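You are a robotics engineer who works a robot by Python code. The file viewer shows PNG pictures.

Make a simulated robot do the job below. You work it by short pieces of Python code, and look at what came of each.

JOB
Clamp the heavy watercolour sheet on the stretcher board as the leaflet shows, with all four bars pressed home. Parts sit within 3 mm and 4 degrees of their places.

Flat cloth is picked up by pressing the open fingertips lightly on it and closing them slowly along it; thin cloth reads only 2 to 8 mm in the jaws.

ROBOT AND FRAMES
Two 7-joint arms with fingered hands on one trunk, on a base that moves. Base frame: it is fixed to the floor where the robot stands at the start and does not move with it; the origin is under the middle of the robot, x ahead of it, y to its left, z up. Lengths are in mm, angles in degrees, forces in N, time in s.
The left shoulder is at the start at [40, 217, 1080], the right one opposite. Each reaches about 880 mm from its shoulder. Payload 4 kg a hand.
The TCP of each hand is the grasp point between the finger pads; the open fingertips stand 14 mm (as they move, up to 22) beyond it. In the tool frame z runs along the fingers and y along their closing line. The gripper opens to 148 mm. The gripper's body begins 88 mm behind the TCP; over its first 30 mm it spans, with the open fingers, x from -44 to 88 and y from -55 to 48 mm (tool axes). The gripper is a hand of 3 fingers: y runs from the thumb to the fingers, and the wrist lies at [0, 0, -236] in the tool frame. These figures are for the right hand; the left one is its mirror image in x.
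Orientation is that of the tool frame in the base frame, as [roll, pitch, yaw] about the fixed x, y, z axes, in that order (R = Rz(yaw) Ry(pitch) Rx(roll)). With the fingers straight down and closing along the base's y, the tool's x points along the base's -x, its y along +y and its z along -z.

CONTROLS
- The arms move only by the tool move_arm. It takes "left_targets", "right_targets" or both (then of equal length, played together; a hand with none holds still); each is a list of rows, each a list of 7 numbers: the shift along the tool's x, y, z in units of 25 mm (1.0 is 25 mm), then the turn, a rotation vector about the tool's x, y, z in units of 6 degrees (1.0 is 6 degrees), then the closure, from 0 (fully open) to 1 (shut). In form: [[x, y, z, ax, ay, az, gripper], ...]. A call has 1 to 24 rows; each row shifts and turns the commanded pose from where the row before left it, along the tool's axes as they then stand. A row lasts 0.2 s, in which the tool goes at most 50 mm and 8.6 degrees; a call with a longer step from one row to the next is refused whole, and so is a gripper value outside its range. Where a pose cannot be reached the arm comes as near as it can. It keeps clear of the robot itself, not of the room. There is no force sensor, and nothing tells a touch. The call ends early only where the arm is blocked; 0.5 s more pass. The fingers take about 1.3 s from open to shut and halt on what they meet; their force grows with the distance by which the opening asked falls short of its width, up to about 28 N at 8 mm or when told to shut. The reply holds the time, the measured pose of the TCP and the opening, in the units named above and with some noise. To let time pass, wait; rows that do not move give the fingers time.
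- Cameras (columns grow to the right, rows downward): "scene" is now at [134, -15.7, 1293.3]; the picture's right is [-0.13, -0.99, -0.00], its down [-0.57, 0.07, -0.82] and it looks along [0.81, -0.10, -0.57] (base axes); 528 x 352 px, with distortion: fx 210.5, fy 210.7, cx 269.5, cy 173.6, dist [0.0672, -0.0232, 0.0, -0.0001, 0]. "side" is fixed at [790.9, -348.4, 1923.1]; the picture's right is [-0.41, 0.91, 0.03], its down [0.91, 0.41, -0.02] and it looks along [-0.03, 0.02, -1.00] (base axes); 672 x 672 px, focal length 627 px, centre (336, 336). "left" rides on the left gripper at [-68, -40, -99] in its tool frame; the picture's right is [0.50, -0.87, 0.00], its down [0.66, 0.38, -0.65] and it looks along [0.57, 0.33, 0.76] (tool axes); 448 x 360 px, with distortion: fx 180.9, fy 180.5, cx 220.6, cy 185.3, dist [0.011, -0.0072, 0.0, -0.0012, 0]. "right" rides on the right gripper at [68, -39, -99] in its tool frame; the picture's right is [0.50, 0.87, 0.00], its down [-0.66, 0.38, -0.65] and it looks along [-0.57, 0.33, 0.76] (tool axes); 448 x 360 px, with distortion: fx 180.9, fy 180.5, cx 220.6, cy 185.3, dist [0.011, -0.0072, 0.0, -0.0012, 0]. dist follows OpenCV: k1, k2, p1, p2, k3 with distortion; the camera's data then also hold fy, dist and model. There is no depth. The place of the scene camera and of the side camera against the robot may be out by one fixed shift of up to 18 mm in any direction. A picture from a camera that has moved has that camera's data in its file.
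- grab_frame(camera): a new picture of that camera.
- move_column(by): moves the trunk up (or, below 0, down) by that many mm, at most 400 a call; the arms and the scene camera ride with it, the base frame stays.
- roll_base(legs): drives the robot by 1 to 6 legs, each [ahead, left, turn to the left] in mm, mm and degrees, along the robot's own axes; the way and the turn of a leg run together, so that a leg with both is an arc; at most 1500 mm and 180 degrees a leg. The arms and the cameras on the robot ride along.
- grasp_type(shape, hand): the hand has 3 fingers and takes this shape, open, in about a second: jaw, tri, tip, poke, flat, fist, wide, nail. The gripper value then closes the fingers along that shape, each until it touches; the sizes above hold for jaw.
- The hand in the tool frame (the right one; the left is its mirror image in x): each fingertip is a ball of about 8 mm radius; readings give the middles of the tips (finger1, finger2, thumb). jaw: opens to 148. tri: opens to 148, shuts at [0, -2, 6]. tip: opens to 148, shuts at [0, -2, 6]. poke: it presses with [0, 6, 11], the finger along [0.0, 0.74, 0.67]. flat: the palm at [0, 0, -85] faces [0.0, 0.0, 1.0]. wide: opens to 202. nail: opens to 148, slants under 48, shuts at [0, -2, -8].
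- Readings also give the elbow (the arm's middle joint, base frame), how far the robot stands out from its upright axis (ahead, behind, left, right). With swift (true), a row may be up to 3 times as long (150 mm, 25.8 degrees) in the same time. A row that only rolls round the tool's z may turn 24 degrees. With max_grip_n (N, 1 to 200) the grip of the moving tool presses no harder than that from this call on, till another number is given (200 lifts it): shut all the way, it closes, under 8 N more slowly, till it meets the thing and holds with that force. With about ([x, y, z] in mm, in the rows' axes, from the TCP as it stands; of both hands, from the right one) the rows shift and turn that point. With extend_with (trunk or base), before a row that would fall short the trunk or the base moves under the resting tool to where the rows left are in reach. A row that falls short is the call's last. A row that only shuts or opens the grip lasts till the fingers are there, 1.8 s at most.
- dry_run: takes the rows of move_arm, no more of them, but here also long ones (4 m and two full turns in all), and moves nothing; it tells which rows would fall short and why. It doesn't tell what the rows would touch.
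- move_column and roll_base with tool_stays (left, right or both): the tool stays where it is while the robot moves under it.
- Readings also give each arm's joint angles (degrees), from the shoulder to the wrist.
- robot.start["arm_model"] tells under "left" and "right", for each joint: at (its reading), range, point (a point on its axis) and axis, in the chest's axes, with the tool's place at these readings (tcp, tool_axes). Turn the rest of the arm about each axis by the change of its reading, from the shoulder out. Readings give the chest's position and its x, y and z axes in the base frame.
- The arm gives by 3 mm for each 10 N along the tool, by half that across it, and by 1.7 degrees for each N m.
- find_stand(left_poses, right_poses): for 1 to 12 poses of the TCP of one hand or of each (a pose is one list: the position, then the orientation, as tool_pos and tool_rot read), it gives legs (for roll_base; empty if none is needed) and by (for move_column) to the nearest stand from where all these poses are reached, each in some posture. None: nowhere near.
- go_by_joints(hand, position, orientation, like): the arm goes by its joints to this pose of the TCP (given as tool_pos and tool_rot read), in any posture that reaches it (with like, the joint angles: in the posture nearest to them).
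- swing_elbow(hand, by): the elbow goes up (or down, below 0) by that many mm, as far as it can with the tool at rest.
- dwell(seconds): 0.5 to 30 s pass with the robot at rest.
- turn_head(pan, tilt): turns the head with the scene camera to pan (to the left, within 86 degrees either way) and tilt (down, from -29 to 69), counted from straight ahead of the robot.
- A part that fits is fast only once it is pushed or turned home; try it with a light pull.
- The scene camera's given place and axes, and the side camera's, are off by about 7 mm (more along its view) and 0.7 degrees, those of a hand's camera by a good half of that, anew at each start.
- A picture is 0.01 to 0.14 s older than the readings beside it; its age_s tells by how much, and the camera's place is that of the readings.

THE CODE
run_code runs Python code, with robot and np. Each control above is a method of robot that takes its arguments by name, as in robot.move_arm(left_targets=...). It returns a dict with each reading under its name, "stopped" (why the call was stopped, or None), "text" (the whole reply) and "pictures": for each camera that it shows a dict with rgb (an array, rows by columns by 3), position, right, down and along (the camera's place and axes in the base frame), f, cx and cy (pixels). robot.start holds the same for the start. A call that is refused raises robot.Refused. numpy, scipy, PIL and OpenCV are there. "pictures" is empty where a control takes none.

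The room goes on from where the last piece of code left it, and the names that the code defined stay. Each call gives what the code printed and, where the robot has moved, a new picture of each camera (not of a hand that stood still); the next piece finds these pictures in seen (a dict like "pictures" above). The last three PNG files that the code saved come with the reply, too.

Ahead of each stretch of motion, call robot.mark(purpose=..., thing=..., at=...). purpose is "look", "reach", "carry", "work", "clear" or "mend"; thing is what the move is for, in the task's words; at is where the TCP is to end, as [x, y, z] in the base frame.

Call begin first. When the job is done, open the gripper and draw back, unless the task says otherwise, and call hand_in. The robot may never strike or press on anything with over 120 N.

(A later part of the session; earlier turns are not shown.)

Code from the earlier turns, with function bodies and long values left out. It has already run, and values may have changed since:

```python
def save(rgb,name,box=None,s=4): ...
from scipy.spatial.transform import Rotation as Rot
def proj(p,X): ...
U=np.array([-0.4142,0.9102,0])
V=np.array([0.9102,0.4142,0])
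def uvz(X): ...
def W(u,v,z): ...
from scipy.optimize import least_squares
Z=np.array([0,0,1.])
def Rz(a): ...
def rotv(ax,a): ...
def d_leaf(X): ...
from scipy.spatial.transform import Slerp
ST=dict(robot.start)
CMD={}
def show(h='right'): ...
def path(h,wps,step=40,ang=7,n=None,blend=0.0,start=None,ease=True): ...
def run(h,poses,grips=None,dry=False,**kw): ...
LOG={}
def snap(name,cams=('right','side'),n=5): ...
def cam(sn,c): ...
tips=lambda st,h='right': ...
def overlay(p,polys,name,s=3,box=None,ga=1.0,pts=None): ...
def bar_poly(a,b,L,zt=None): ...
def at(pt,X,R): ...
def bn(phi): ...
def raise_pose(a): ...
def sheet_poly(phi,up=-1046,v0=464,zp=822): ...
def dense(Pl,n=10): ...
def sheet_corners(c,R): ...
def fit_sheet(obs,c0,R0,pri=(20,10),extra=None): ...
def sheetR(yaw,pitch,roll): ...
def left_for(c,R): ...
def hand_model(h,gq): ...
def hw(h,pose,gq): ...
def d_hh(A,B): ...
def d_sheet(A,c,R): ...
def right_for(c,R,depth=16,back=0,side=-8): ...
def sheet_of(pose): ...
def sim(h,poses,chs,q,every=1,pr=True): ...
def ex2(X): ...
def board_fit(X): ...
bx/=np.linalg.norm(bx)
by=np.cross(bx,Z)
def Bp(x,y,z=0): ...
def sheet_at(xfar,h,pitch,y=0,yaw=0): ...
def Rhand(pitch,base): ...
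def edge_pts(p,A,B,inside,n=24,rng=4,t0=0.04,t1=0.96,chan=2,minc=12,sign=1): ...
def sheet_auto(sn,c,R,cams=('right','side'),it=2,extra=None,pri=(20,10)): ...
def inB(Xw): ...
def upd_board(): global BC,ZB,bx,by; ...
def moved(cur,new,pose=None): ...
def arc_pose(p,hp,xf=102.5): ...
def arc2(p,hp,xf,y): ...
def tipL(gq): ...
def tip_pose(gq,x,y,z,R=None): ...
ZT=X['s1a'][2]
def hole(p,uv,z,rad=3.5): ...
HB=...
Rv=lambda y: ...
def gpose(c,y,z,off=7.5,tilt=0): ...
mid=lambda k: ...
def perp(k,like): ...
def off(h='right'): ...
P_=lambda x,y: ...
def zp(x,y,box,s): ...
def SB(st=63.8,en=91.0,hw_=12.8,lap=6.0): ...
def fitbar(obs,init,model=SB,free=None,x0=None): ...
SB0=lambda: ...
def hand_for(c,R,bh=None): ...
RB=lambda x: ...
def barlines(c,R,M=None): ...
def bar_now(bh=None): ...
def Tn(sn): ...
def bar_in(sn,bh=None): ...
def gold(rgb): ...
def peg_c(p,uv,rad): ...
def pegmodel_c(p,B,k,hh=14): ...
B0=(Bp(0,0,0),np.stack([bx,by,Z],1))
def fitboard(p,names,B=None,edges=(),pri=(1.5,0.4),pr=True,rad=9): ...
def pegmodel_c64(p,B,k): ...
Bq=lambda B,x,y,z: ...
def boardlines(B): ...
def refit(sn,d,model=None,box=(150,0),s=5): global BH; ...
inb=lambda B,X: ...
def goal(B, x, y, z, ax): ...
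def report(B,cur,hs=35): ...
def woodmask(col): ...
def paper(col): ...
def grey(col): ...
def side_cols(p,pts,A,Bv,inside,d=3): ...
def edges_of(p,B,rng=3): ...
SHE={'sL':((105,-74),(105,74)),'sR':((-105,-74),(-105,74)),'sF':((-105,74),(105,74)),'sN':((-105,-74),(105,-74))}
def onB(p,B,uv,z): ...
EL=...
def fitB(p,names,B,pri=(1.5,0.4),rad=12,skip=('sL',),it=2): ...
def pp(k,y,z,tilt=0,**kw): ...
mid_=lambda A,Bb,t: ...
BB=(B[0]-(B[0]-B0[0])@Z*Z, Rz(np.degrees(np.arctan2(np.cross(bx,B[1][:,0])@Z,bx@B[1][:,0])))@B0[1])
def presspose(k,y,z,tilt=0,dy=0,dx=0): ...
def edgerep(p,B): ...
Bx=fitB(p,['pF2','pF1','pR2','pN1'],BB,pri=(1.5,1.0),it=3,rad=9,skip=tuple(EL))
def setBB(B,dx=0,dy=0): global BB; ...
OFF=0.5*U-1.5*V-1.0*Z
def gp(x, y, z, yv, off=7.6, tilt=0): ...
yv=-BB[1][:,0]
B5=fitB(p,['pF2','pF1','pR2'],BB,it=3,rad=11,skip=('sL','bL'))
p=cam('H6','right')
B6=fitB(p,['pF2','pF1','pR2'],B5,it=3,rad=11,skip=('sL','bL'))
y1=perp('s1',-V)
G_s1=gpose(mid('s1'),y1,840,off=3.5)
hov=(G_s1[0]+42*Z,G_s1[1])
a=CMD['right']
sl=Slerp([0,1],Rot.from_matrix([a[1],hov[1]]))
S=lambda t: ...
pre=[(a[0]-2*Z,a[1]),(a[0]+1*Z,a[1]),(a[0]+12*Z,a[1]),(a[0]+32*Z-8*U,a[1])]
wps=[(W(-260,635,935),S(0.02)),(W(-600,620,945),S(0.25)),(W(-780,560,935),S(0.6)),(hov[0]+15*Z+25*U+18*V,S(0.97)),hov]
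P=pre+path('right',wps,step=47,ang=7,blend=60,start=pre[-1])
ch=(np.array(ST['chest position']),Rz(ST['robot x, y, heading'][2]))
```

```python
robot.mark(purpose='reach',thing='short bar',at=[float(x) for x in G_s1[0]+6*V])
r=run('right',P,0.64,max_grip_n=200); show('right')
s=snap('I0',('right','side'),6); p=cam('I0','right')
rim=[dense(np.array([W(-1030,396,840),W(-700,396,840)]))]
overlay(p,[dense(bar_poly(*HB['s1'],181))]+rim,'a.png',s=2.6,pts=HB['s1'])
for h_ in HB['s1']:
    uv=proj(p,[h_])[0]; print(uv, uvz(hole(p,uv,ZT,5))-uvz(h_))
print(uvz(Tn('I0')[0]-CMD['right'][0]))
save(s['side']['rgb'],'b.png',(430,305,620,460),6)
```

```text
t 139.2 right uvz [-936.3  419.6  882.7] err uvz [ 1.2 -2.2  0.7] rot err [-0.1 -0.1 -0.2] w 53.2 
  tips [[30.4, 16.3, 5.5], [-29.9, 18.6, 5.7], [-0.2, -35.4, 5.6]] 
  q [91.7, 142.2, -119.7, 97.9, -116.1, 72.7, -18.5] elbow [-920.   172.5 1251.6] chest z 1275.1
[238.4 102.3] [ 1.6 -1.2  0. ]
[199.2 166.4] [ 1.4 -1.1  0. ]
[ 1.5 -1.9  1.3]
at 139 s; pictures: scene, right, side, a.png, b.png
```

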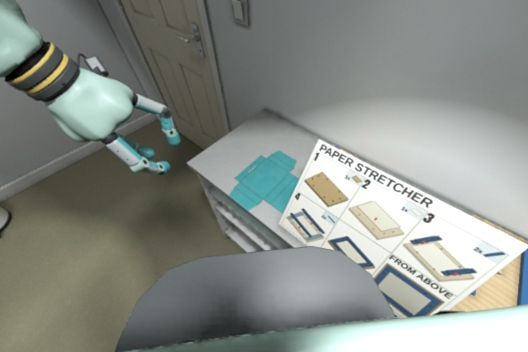

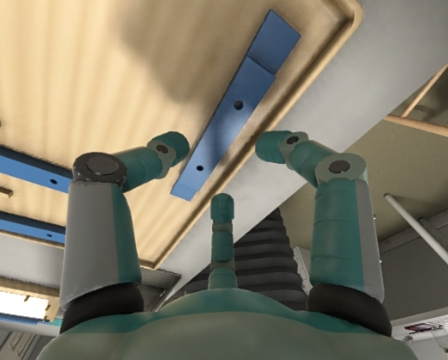

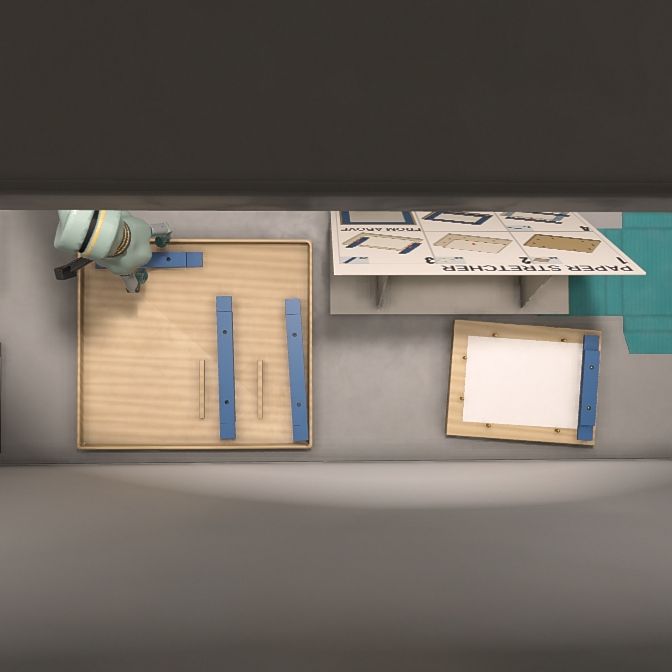

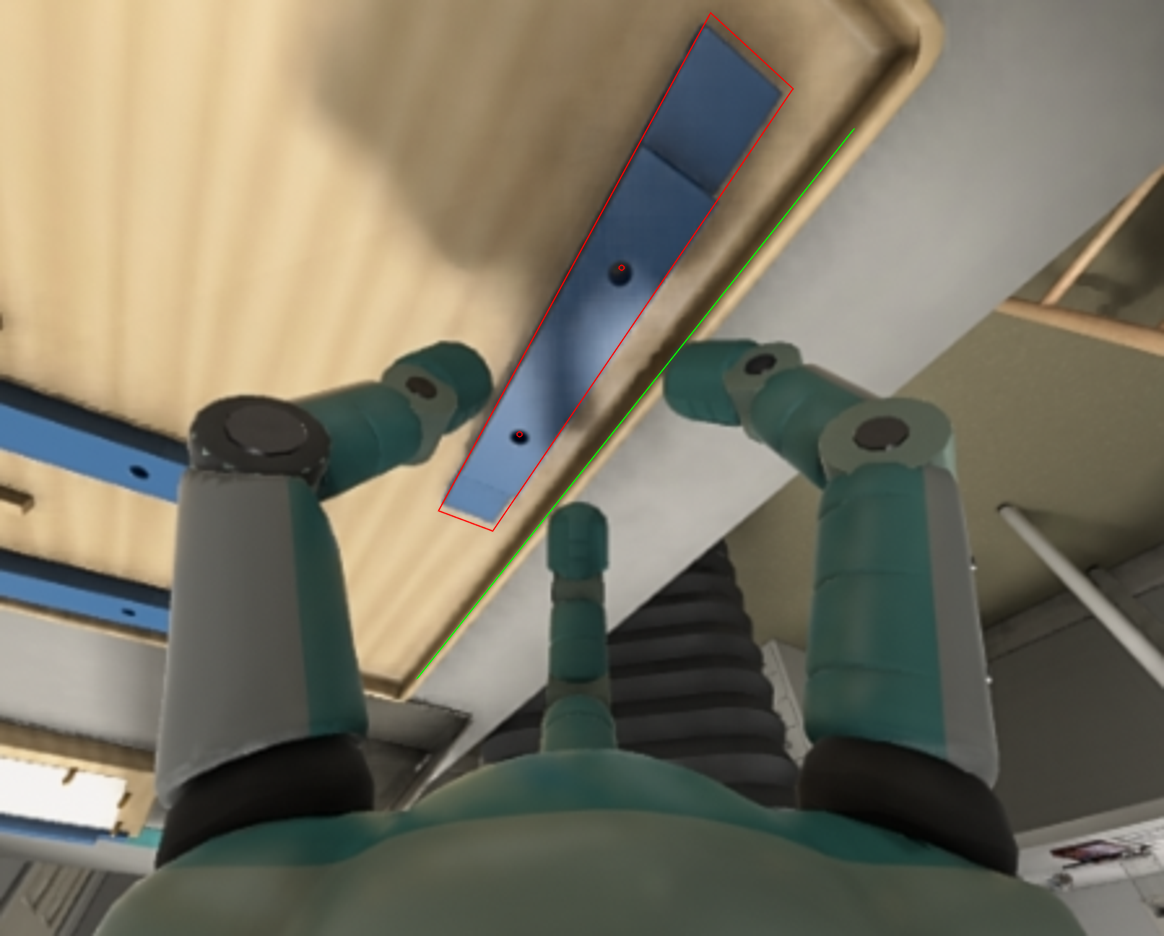

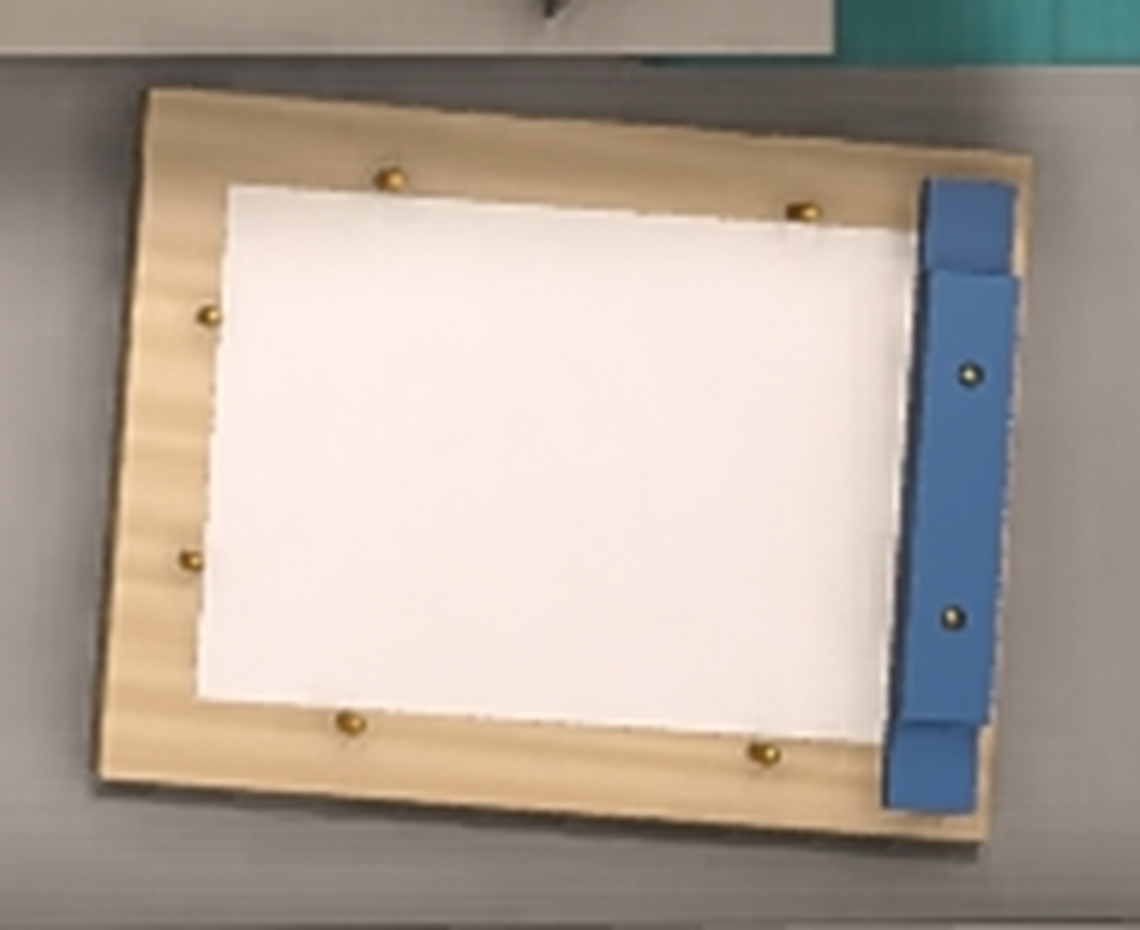

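```python
o=Tn('I0')[0]-CMD['right'][0]
R=Rz(-1)@CMD['right'][1]; u0=uvz(mid('s1'))[0]+1.5
fp=lambda v,z,du=0:(W(u0+du,v+17.4,z+5.6)-o,R)
P=[fp(405,868),fp(405,853),fp(405,844),fp(406.5,840.8),fp(410.5,839.8),fp(415,839.3),fp(415.5,838.5),fp(413,835.5),fp(412,833.5)]
r=run('right',P,0.64); show('right'); print(uvz(tips(ST)))
s=snap('I1',('right','side'),6); p=cam('I1','right')
overlay(p,[dense(bar_poly(*HB['s1'],181))]+rim,'a.png',s=5,box=(150,0,370,240),pts=HB['s1'])
```

```text
t 141.3 right uvz [-937.2  429.3  840.9] err uvz [ 0.3 -2.   3.1] rot err [-0.1  0.  -0.1] w 53.3 
  tips [[30.4, 16.3, 5.5], [-28.7, 17.2, 5.6], [-0.2, -35.4, 5.6]] 
  q [97.7, 139.3, -126.6, 92.0, -117.0, 69.2, -17.1] elbow [-912.3  193.  1226. ] chest z 1275.1
[[-967.6  412.9  835.4]
 [-908.5  412.1  835.3]
 [-937.   464.7  835.2]]
at 141 s; pictures: scene, right, side, a.png
```

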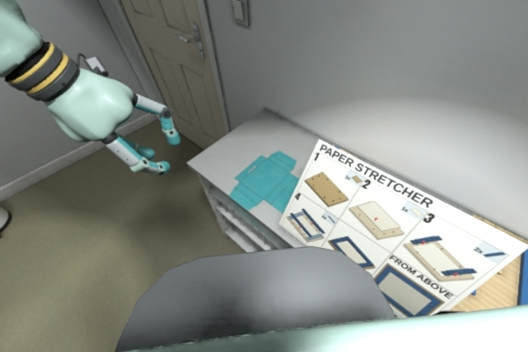

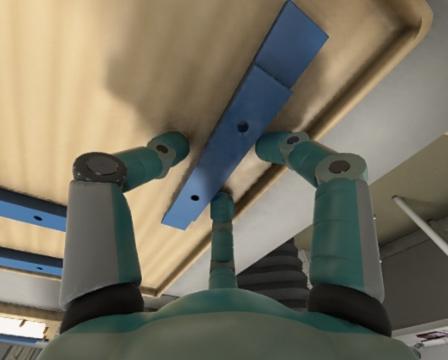

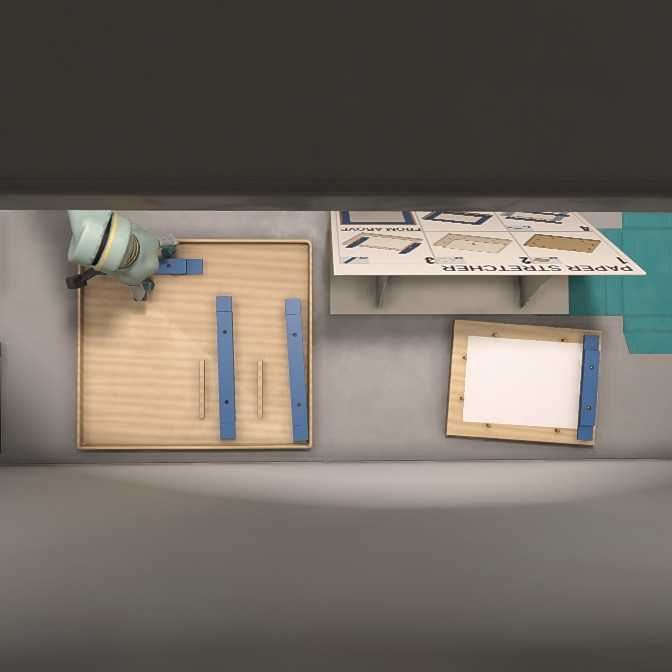

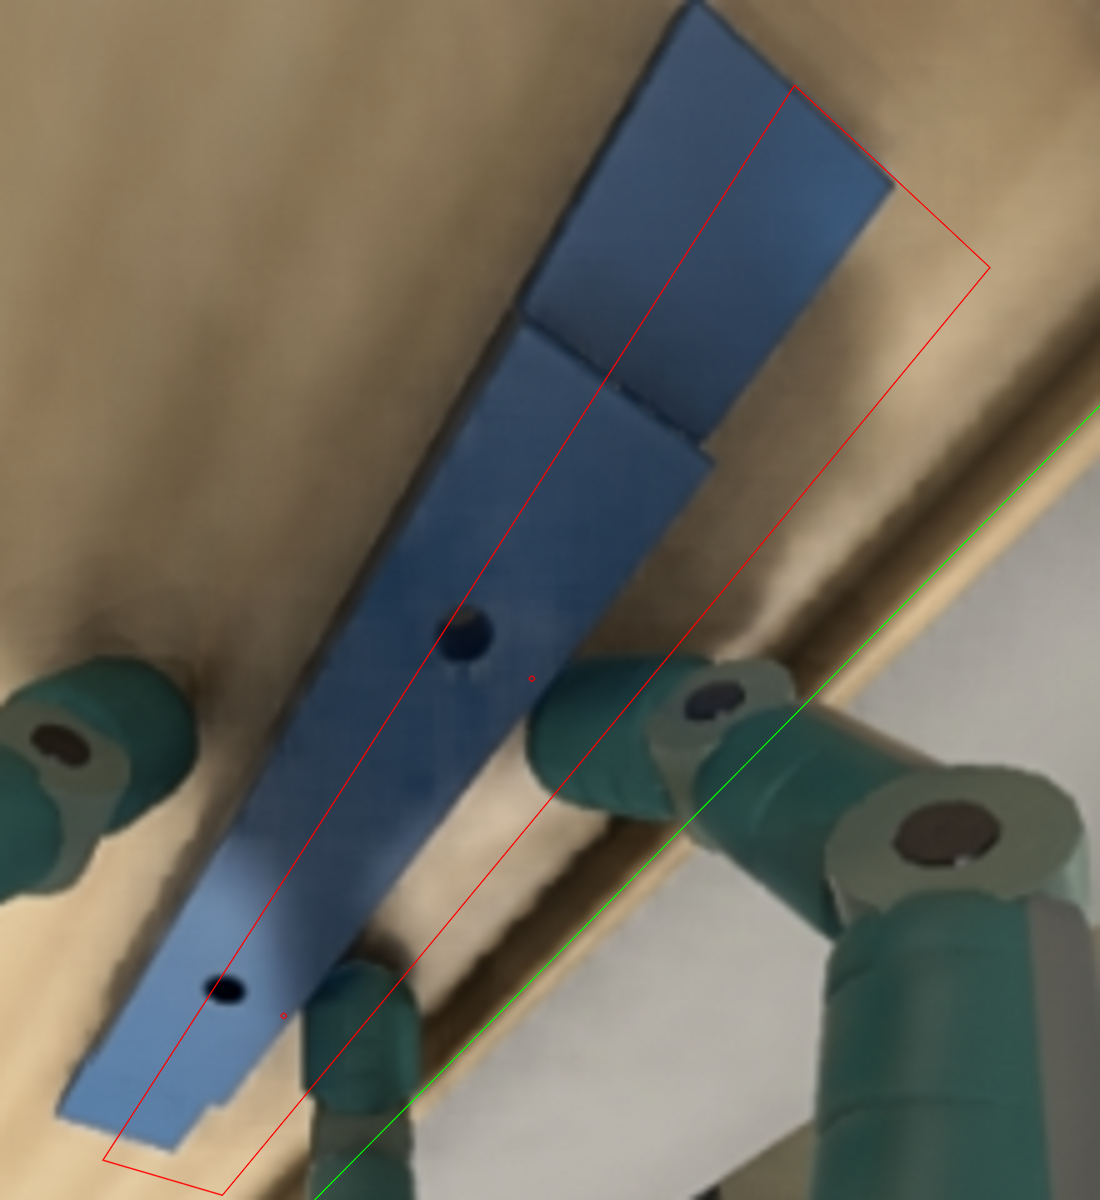

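```python
BH=(np.array([0,-7,4.]),np.diag([1.,-1,-1]))
cur=refit('I1',dict(hF=(464,633),hN=(224,989),sFL=(527,322),sFR=(715,462),sNR=(222,1104),eNR=(173,1151),eFR=(894,185),eFL=(697,-3)))
print(uvz(cur[0]),'TCP',uvz(Tn('I1')[0]),cur[1][:,2])
```

```text
bar change [-1.4 -1.2 -0.   2.  -0.1  0.2] rms 0.16 in tool [ 0.5 -5.2  4. ]
[-938.2  436.3  836.5] TCP [-937.8  431.1  840.5] [-0. -0.  1.]
at 141 s; pictures: none, as the robot has not moved
```

```python
a=CMD['right']; a=(a[0]-1.5*Z,a[1])
r=run('right',[a],0.66,max_grip_n=16)
r=run('right',[a],0.81); print(ST['right_fingertips'],ST['time'],uvz(off()))
robot.mark(purpose='carry',thing='short bar',at=[float(x) for x in Bq(BB,-109.25-7,0,18)])
r=run('right',[(a[0]+z*Z+v*V,a[1]) for z,v in ((0,0),(6,0),(14,0),(26,2),(42,8),(55,16))]); show('right')
s=snap('I2',('right','side'),6); p=cam('I2','right')
overlay(p,barlines(*bar_in('I2')),'a.png',s=5,box=(150,0,370,240))
```

```text
[[9.8, 11.0, 1.6], [-8.5, 10.6, 1.2], [0.3, -26.2, 4.8]] 143.0 [ 1.7 -0.1  2.7]
t 144.7 right uvz [-936.   446.2  891.5] err uvz [ 1.5 -1.1  0.2] rot err [-0.2  0.  -0.2] w 32.4 
  tips [[9.0, 11.1, 1.2], [-8.5, 10.6, 1.2], [-0.3, -25.8, 5.9]] 
  q [91.9, 138.5, -118.8, 94.8, -114.7, 73.9, -17.8] elbow [-916.4  194.1 1257.8] chest z 1279.4
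at 145 s; pictures: scene, right, side, a.png
```

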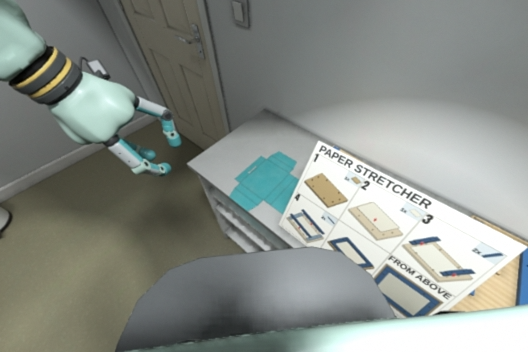

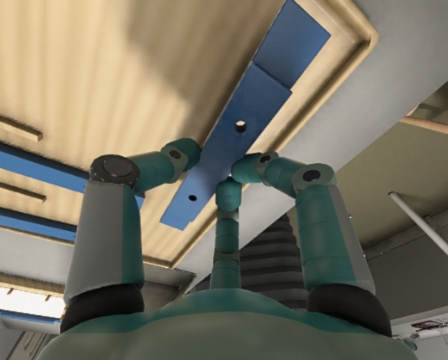

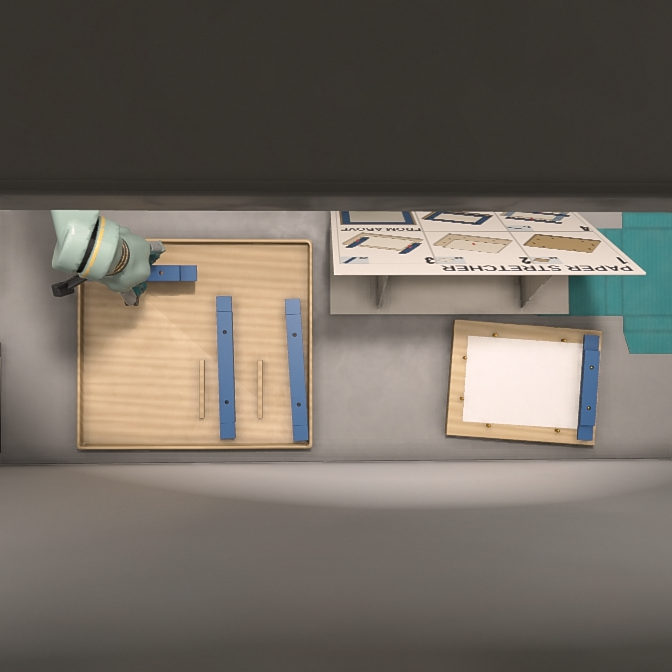

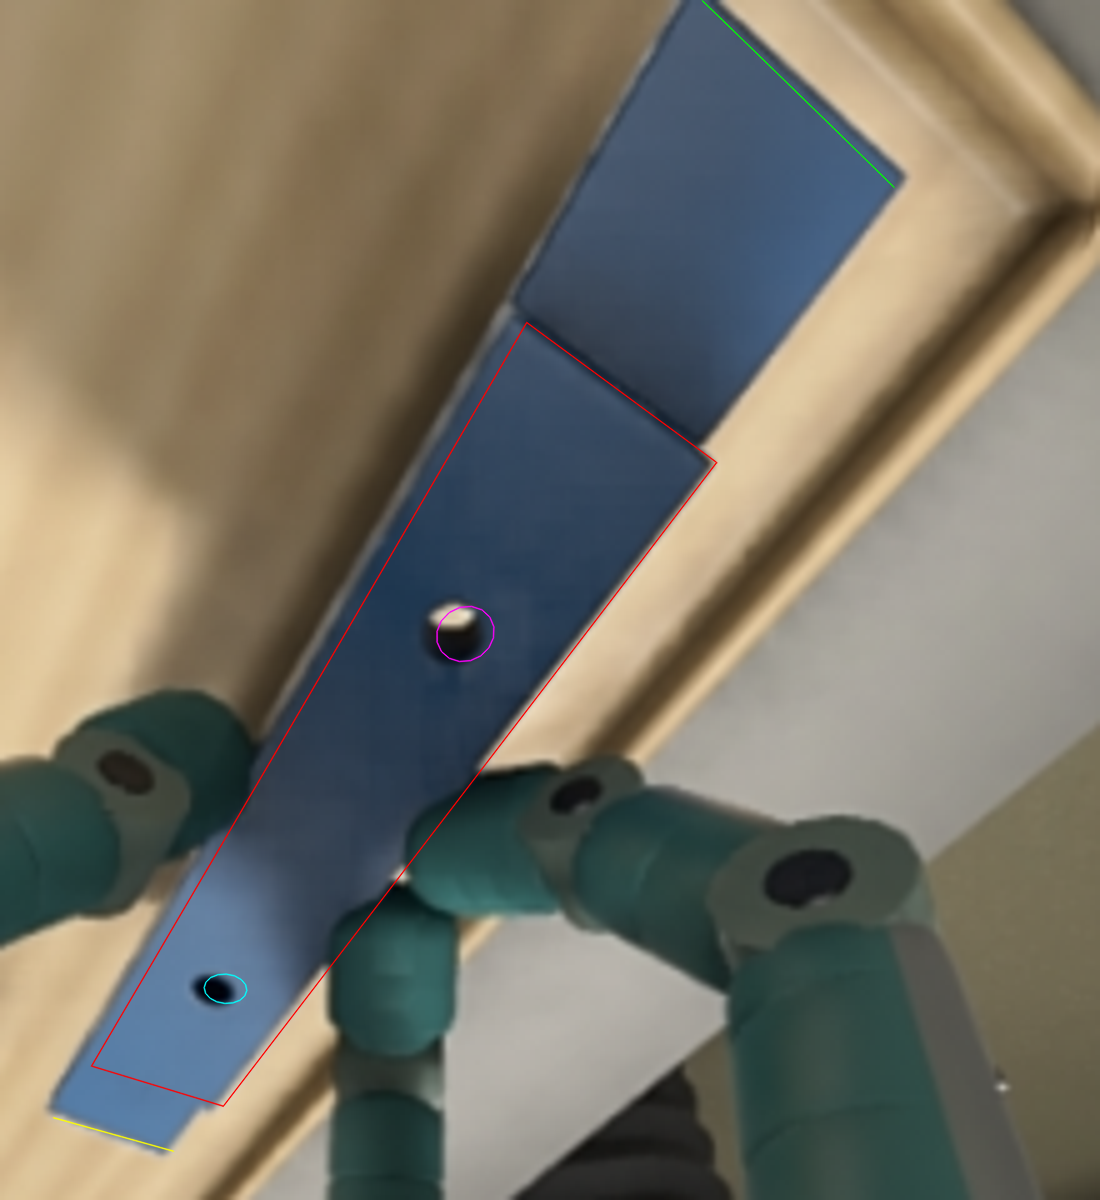

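```python
cur=refit('I2',dict(hF=(453,632),hN=(215,991),sFL=(515,313),sFR=(713,465),eFR=(906,177),sNR=(218,1107),eNL=(50,1110),eNR=(168,1154)))
print('tips in bar frame',(np.array(ST['right_fingertips'])-BH[0])@BH[1])
# board from the fixed camera
ps=cam('I2','side')
def side_board(ps,B,names):
    cs={k:peg_c(ps,pegmodel_c64(ps,B,k),4) for k in names}
    f=lambda x:np.concatenate([pegmodel_c64(ps,(B[0]+x[0]*bx+x[1]*by,Rz(x[2])@B[1]),k)-cs[k] for k in names])
    s_=least_squares(f,np.zeros(3)); print('side: shift',s_.x.round(2),'res',s_.fun.round(1)); return (B[0]+s_.x[0]*bx+s_.x[1]*by,Rz(s_.x[2])@B[1])
side_board(cam('G0','side'),B0,['pN1','pN2','pF2','pR1'][:3]+['pL1','pL2'])
Bs=side_board(ps,BB,['pN1','pN2','pF1','pF2','pR1','pR2']); setBB(Bs)
OFF=1.5*U-1.5*V
hR=hand_for(*goal(BB,-109.25-24,0,38,(0,1,0))); hR=(hR[0]-OFF,hR[1])
a=CMD['right']; sl=Slerp([0,1],Rot.from_matrix([a[1],hR[1]])); S=lambda t:sl(t).as_matrix()
wps=[(W(-890,495,915),S(0.15)),(W(-770,590,925),S(0.55)),(W(-600,628,925),S(0.9)),(hR[0]+22*Z-50*U,hR[1]),hR]
P=path('right',wps,step=42,ang=7,blend=50)
ch=(np.array(ST['chest position']),Rz(ST['robot x, y, heading'][2]))
print(len(P)); q=sim('right',P,ch,np.array(ST['right_joint angles']),every=3)
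for pz in P[::2]:
    c_,R_=pz[0]+pz[1]@BH[0],pz[1]@BH[1]; E=np.array([c_+R_@[s_*91,0,-12] for s_ in(-1,1)]); print(uvz(E).round().tolist(),d_leaf(E).round())
r=run('right',P,dry=True)
```

```text
bar change [ 1.4  0.7  1.6 -4.8 -1.1  0.2] rms 0.33 in tool [ 0.4 -6.7  2.4]
tips in bar frame [[  8.5 -17.9   0.2]
 [ -9.  -17.3   0.6]
 [ -0.7  19.2  -2.5]]
side: shift [0.7 0.  0.1] res [ 0.2  0.2  0.4  0.2  0.  -0.2 -0.3 -0.1 -0.3 -0.2]
side: shift [ 0.3 -0.3  0.1] res [-0.2  0.2 -0.1  0.2  0.  -0.2 -0.1 -0.2  0.2  0.1  0.2 -0.1]
17
   [  91.3  136.1 -118.    95.4 -114.6   74.6  -18.7] 0.0 {'up': 341, 'fore': 304, 'hand': 299, 'wall': 308, 'elbow': [-919.0, 212.0, 1260.0]}
   [  88.9  125.6 -114.2   99.1 -114.3   76.5  -26.5] 0.0 {'up': 325, 'fore': 243, 'hand': 233, 'wall': 243, 'elbow': [-910.0, 279.0, 1272.0]}
   [  88.5  114.2 -112.7   98.8 -113.4   77.3  -36.6] 0.0 {'up': 299, 'fore': 201, 'hand': 185, 'wall': 188, 'elbow': [-885.0, 348.0, 1272.0]}
   [  88.8  101.1 -112.3  101.7 -114.5   77.5  -41.2] 0.0 {'up': 261, 'fore': 158, 'hand': 142, 'wall': 155, 'elbow': [-841.0, 418.0, 1271.0]}
   [  87.7   85.2 -113.   101.  -113.8   74.7  -40.1] 0.0 {'up': 215, 'fore': 145, 'hand': 150, 'wall': 138, 'elbow': [-767.0, 488.0, 1267.0]}
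   [  83.1   69.2 -112.1   95.4 -112.8   69.9  -32.2] 0.0 {'up': 173, 'fore': 141, 'hand': 151, 'wall': 137, 'elbow': [-678.0, 534.0, 1252.0]}
   [  82.4   67.4 -111.9   94.3 -112.6   69.4  -31.2] 0.0 {'up': 169, 'fore': 139, 'hand': 151, 'wall': 137, 'elbow': [-667.0, 537.0, 1249.0]}
[[-833.0, 461.0, 882.0], [-1015.0, 474.0, 885.0]] [227. 402.]
[[-786.0, 486.0, 900.0], [-959.0, 541.0, 902.0]] [190. 366.]
[[-745.0, 504.0, 906.0], [-900.0, 599.0, 906.0]] [166. 338.]
[[-706.0, 523.0, 910.0], [-835.0, 651.0, 910.0]] [151. 318.]
[[-652.0, 531.0, 911.0], [-746.0, 686.0, 911.0]] [136. 294.]
[[-593.0, 537.0, 910.0], [-648.0, 711.0, 910.0]] [139. 290.]
[[-526.0, 540.0, 900.0], [-555.0, 719.0, 900.0]] [147. 301.]
[[-454.0, 538.0, 880.0], [-468.0, 720.0, 880.0]] [156. 312.]
[[-416.0, 539.0, 864.0], [-430.0, 720.0, 864.0]] [164. 320.]
every row is in reach
right fingertips at the last pose, as now bent (base frame): [[760.0, -139.0, 876.0], [743.0, -145.0, 877.0], [739.0, -107.0, 873.0]]
at 145 s; pictures: scene, side
```

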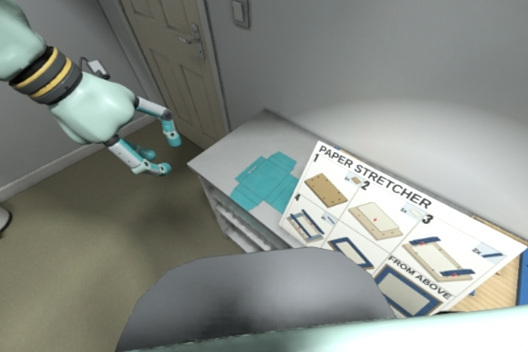

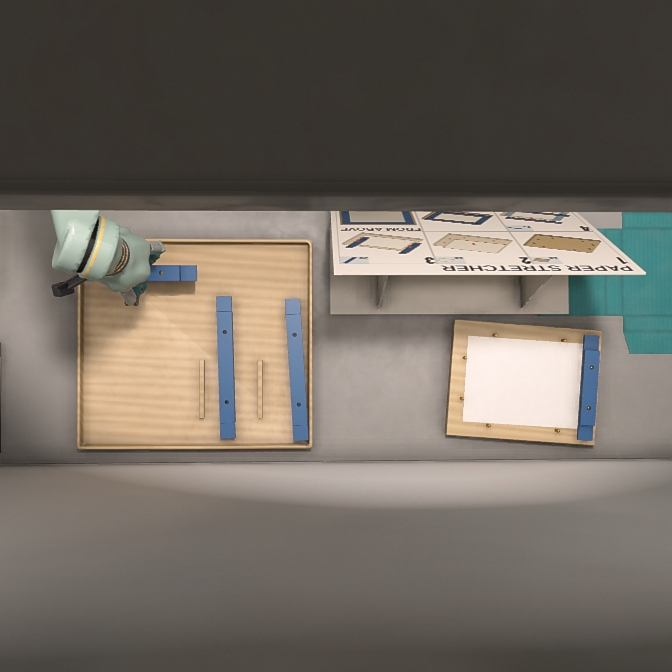

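```python
r=run('right',P); show('right')
s=snap('I3',('right','side'),6); p=cam('I3','right')
overlay(p,boardlines(BB)+barlines(*bar_in('I3')),'a.png',s=2.6)
save(p['rgb'],'b.png',(150,0,370,240),5)
```

```text
t 148.6 right uvz [-428.7  624.6  877.5] err uvz [ 1.  -3.6 -1. ] rot err [-0.   0.1  0. ] w 32.4 
  tips [[8.6, 11.5, 1.6], [-7.7, 11.1, 1.0], [0.0, -26.1, 5.1]] 
  q [80.7, 68.4, -109.0, 96.5, -115.3, 71.0, -30.0] elbow [-674.9  536.8 1243. ] chest z 1279.6
at 149 s; pictures: scene, right, side, a.png, b.png
```

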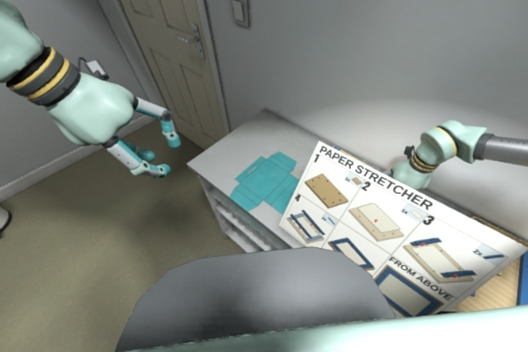

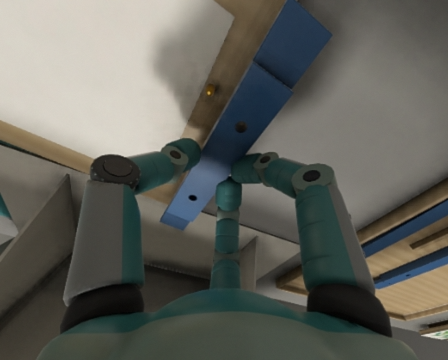

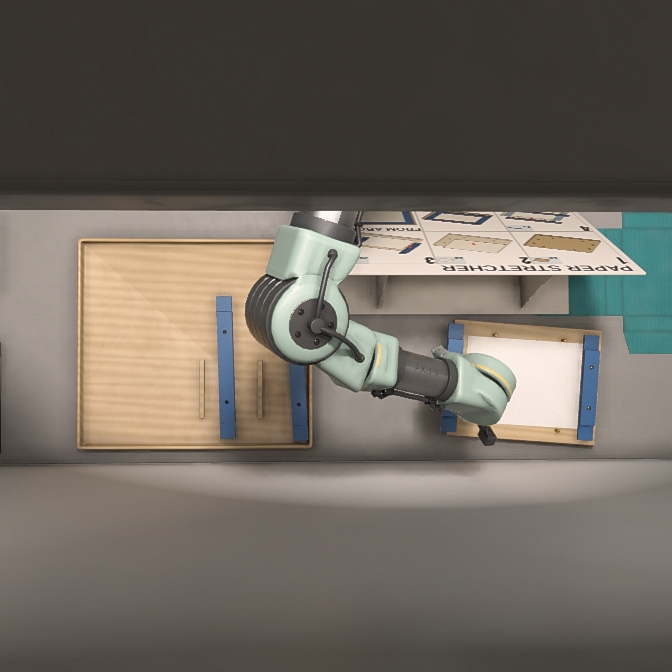

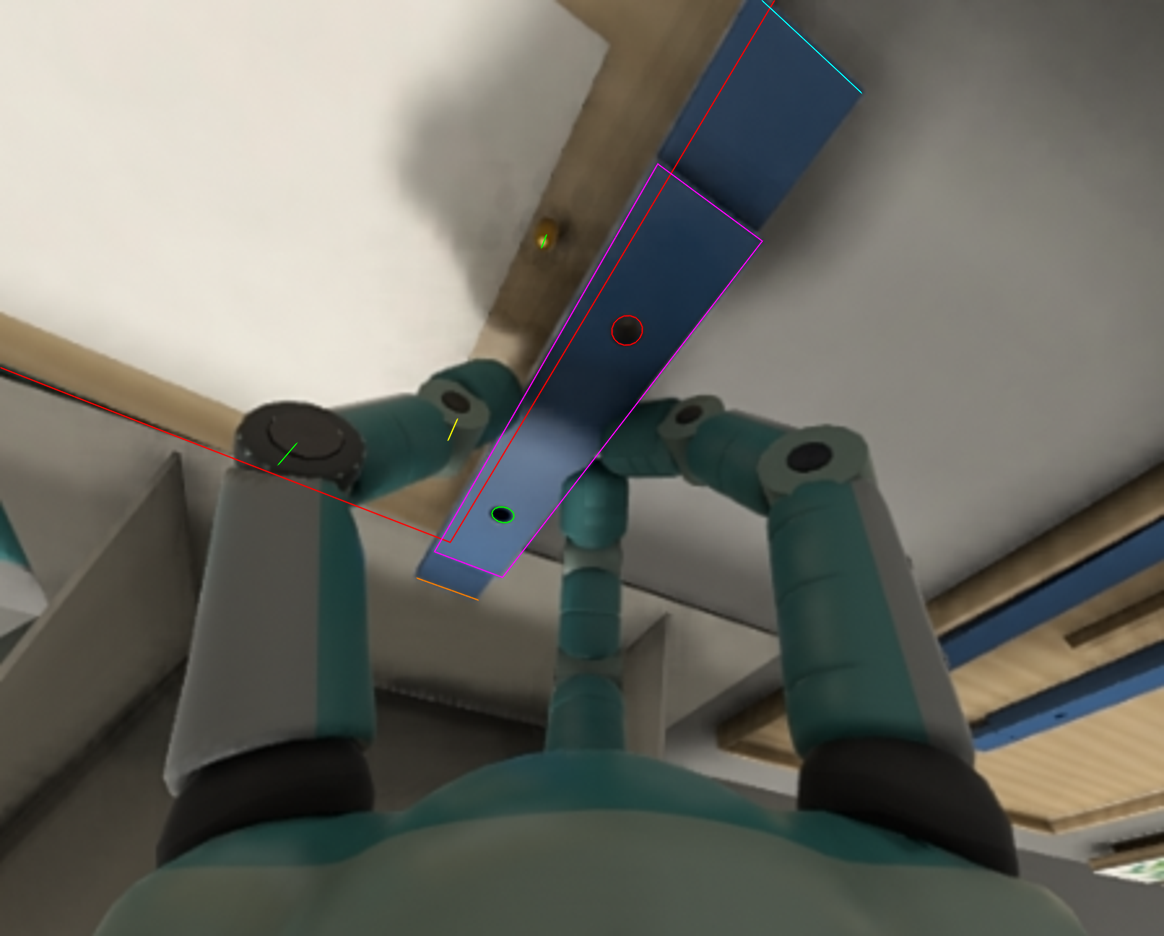

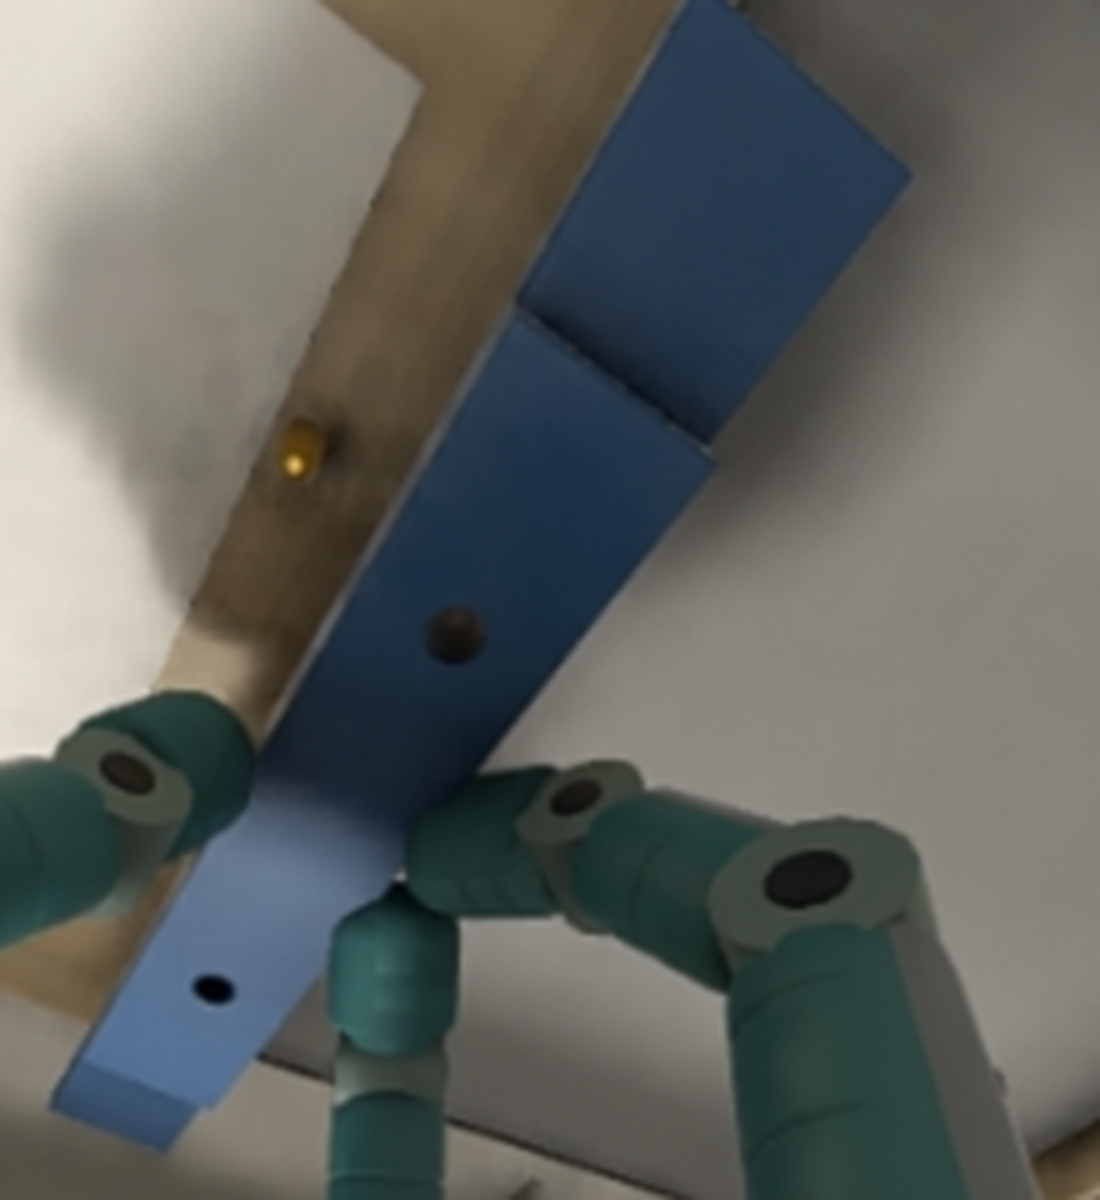

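```python
def paper(col): return (col[:,2]>0.83*col[:,0])&(col[:,0]>0.95*col[:,1])&(col[:,0]>95)
cur=refit('I3',dict(hF=(455,635),hN=(214,989),sFL=(516,313),sFR=(716,463),eFR=(913,176),sNL=(84,1059),sNR=(213,1106),eNL=(51,1105),eNR=(163,1152)))
B=fitB(p,['pR2'],BB,pri=(1.0,0.2),it=3,rad=9,skip=('sL','bL')); edgerep(p,B); report(B,cur)
a=moved(cur,goal(B,-109.25+0.8,0,27.3,(0,1,0)))
P=path('right',[(a[0]+3*Z-5*bx,a[1]),a],n=4)
r=run('right',P); show('right')
s=snap('I4',('right',),6); p=cam('I4','right')
B=fitB(p,[],B,pri=(1.0,0.2),it=3,rad=9,skip=('sL','bL')); edgerep(p,B); report(B,bar_in('I4'))
overlay(p,boardlines(B)+barlines(*bar_in('I4')),'a.png',s=2.6)
save(p['rgb'],'b.png',(223,109,259,145),16)
```

```text
bar change [ 0.1  0.3  0.3 -0.4 -0.4 -0.2] rms 0.31 in tool [ 0.6 -7.   2.1]
board at [ 2.7  1.4 -0.6] yaw 0.99 edges {'bN': 11, 'sR': 21, 'sN': 15} rms 1.07 peg res [-2.  -0.2]
   bN 11 offset -99.75 slope -0.22 range -120.0 -3.0 mean -99.53 sd 0.33
   sR 21 offset -105.69 slope 0.34 range -9.0 68.0 mean -105.51 sd 0.1
   sN 15 offset -74.88 slope -2.05 range -48.0 23.0 mean -74.45 sd 1.14
holes (bottom) on the board [[-134.66, -34.35, 25.89], [-134.71, 35.65, 26.62]] bar up [ 0. -0.  1.]
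t 149.9 right uvz [-401.8  627.5  865.8] err uvz [ 1.9 -2.4 -1.7] rot err [ 0.1 -0.   0. ] w 32.4 
  tips [[8.6, 11.5, 1.6], [-7.7, 11.1, 1.0], [0.0, -26.1, 5.1]] 
  q [81.7, 64.1, -111.5, 92.7, -111.7, 68.2, -29.2] elbow [-646.5  543.6 1241.3] chest z 1277.3
board at [ 1.2  2.  -0.3] yaw 1.0 edges {'bR': 3, 'bN': 9, 'sF': 5, 'sN': 18} rms 0.17 peg res []
   bR 3 offset -130.92 slope 0.8 range 83.0 92.0 mean -129.7 sd 0.03
   bN 8 offset -99.44 slope -0.09 range -89.0 15.0 mean -99.38 sd 0.36
   sF 5 offset 73.5 slope -0.52 range -92.0 -72.0 mean 74.25 sd 0.01
   sN 18 offset -74.92 slope -0.43 range -92.0 48.0 mean -74.87 sd 0.17
holes (bottom) on the board [[-106.1, -35.66, 14.6], [-106.18, 34.34, 14.3]] bar up [-0.  0.  1.]
at 150 s; pictures: scene, right, side, a.png, b.png
```

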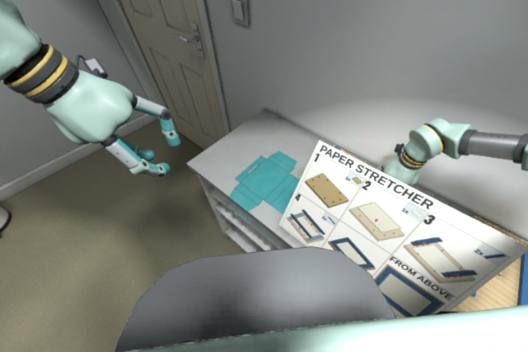

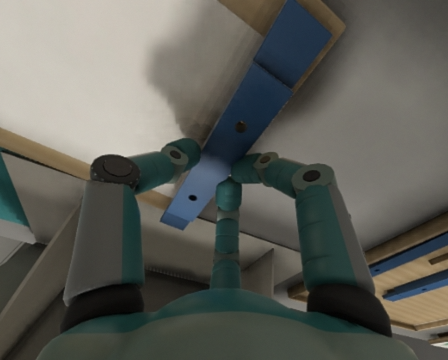

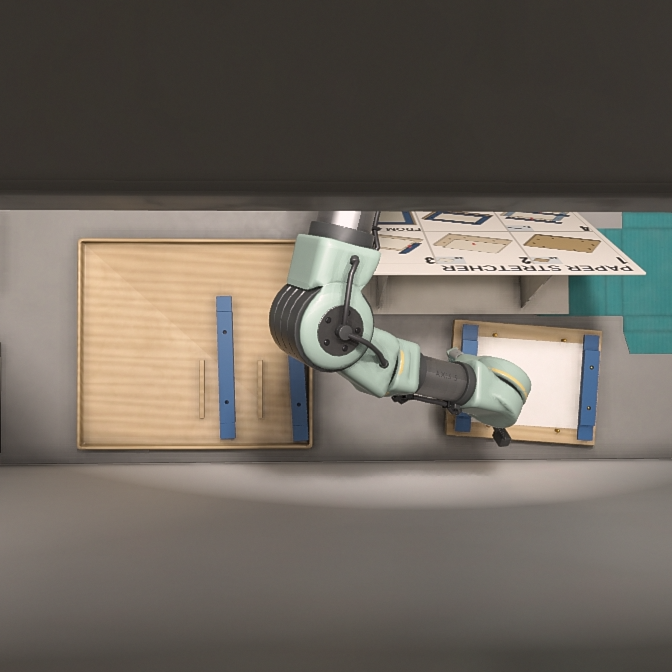

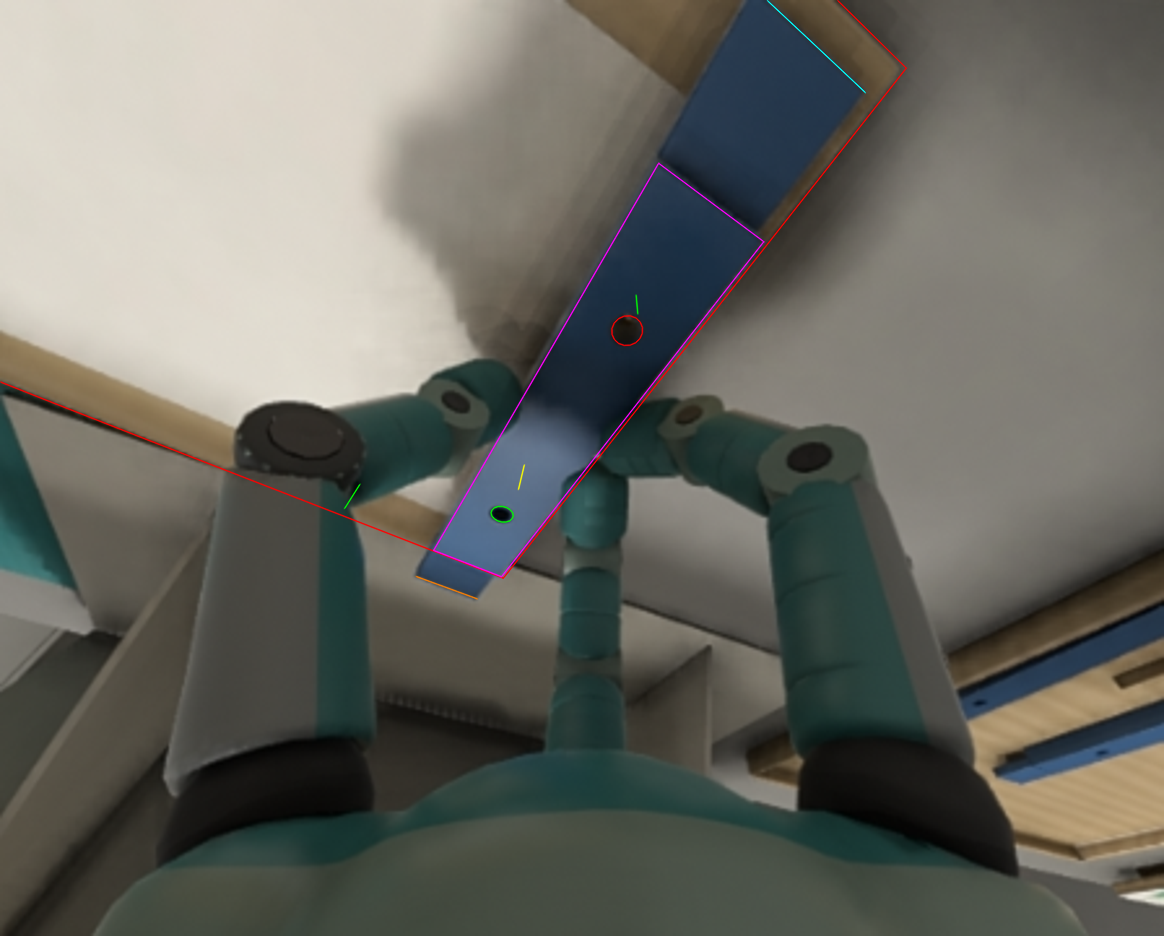

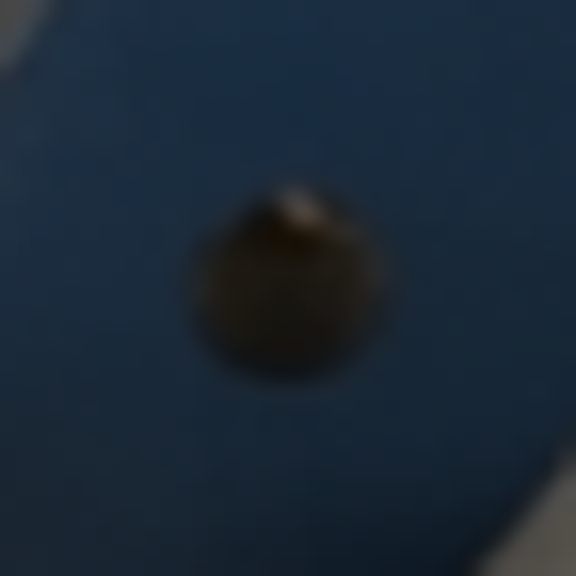

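```python
p3=cam('I3','right'); B3=fitB(p3,['pR2'],BB,pri=(0.5,0.1),it=3,rad=9,skip=('sL','bL','sR','sN')); edgerep(p3,B3); report(B3,bar_in('I3'))
print('commanded step',np.linalg.solve(BB[1],LOG['I4']['cmd']['right'][0]-LOG['I3']['cmd']['right'][0]))
def edges_of(p,B,rng=3,n=70):
    out={}
    segs={'bL':((130,-100),(130,100)),'bR':((-130,-100),(-130,100)),'bF':((-130,100),(130,100)),'bN':((-130,-100),(130,-100))}
    cp=inb(B,p['position'])
    for k,(a,b) in segs.items():
        if {'bL':cp[0]>128,'bR':cp[0]<-128,'bF':cp[1]>98,'bN':cp[1]<-98}[k]: continue
        A,Bv=Bq(B,*a,0),Bq(B,*b,0); pts=edge_pts(p,A,Bv,B[0],n=n,rng=rng,t0=0.015,t1=0.985,chan=lambda r:r[...,0]-r[...,2],minc=3)
        if len(pts):
            i,o=side_cols(p,pts,A,Bv,B[0],2.5); pts=pts[woodmask(i)&(np.abs(o[:,0]-o[:,2])<0.14*o[:,0]+3)&(np.abs(o[:,0]-o[:,1])<0.1*o[:,0]+2)]
        if len(pts)>2: out[k]=(pts,0.)
    for k,(a,b) in SHE.items():
        A,Bv=Bq(B,*a,1),Bq(B,*b,1); pts=edge_pts(p,A,Bv,B[0],n=40,rng=rng,chan=2,minc=8)
        if len(pts):
            i,o=side_cols(p,pts,A,Bv,B[0]); pts=pts[paper(i)&woodmask(o)]
        if len(pts)>2: out[k]=(pts,1.)
    return out
B=fitB(p,[],B,pri=(0.7,0.15),it=3,skip=('sL','bL','sR')); edgerep(p,B); report(B,bar_in('I4'))
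overlay(p,boardlines(B)+barlines(*bar_in('I4')),'a.png',s=8,box=(220,0,360,140),ga=0.7)
```

```text
board at [ 1.4  1.9 -0.1] yaw 0.88 edges {'bN': 10} rms 0.05 peg res [ 0. -0.]
   bN 10 offset -99.61 slope -0.23 range -120.0 -3.0 mean -99.39 sd 0.08
   sR 22 offset -104.4 slope 0.22 range -9.0 68.0 mean -104.28 sd 0.1
   sN 14 offset -74.88 slope -0.53 range -42.0 23.0 mean -74.79 sd 0.07
holes (bottom) on the board [[-133.29, -35.15, 25.31], [-133.49, 34.85, 26.03]] bar up [ 0. -0.  1.]
commanded step [ 26.1  -0.4 -11. ]
board at [ 1.1  2.  -0.3] yaw 0.99 edges {'bR': 13, 'bF': 3, 'bN': 21, 'sF': 5, 'sN': 18} rms 0.15 peg res []
   bR 13 offset -130.23 slope 0.38 range 63.0 97.0 mean -129.7 sd 0.05
   bF 3 offset 99.88 slope 0.11 range -126.0 -119.0 mean 99.65 sd 0.0
   bN 21 offset -99.51 slope -0.13 range -93.0 49.0 mean -99.46 sd 0.2
   sF 5 offset 73.47 slope -0.54 range -92.0 -72.0 mean 74.24 sd 0.01
   sN 18 offset -74.93 slope -0.45 range -92.0 48.0 mean -74.87 sd 0.17
holes (bottom) on the board [[-106.03, -35.67, 14.58], [-106.12, 34.33, 14.3]] bar up [-0.  0.  1.]
at 150 s; pictures: a.png
```

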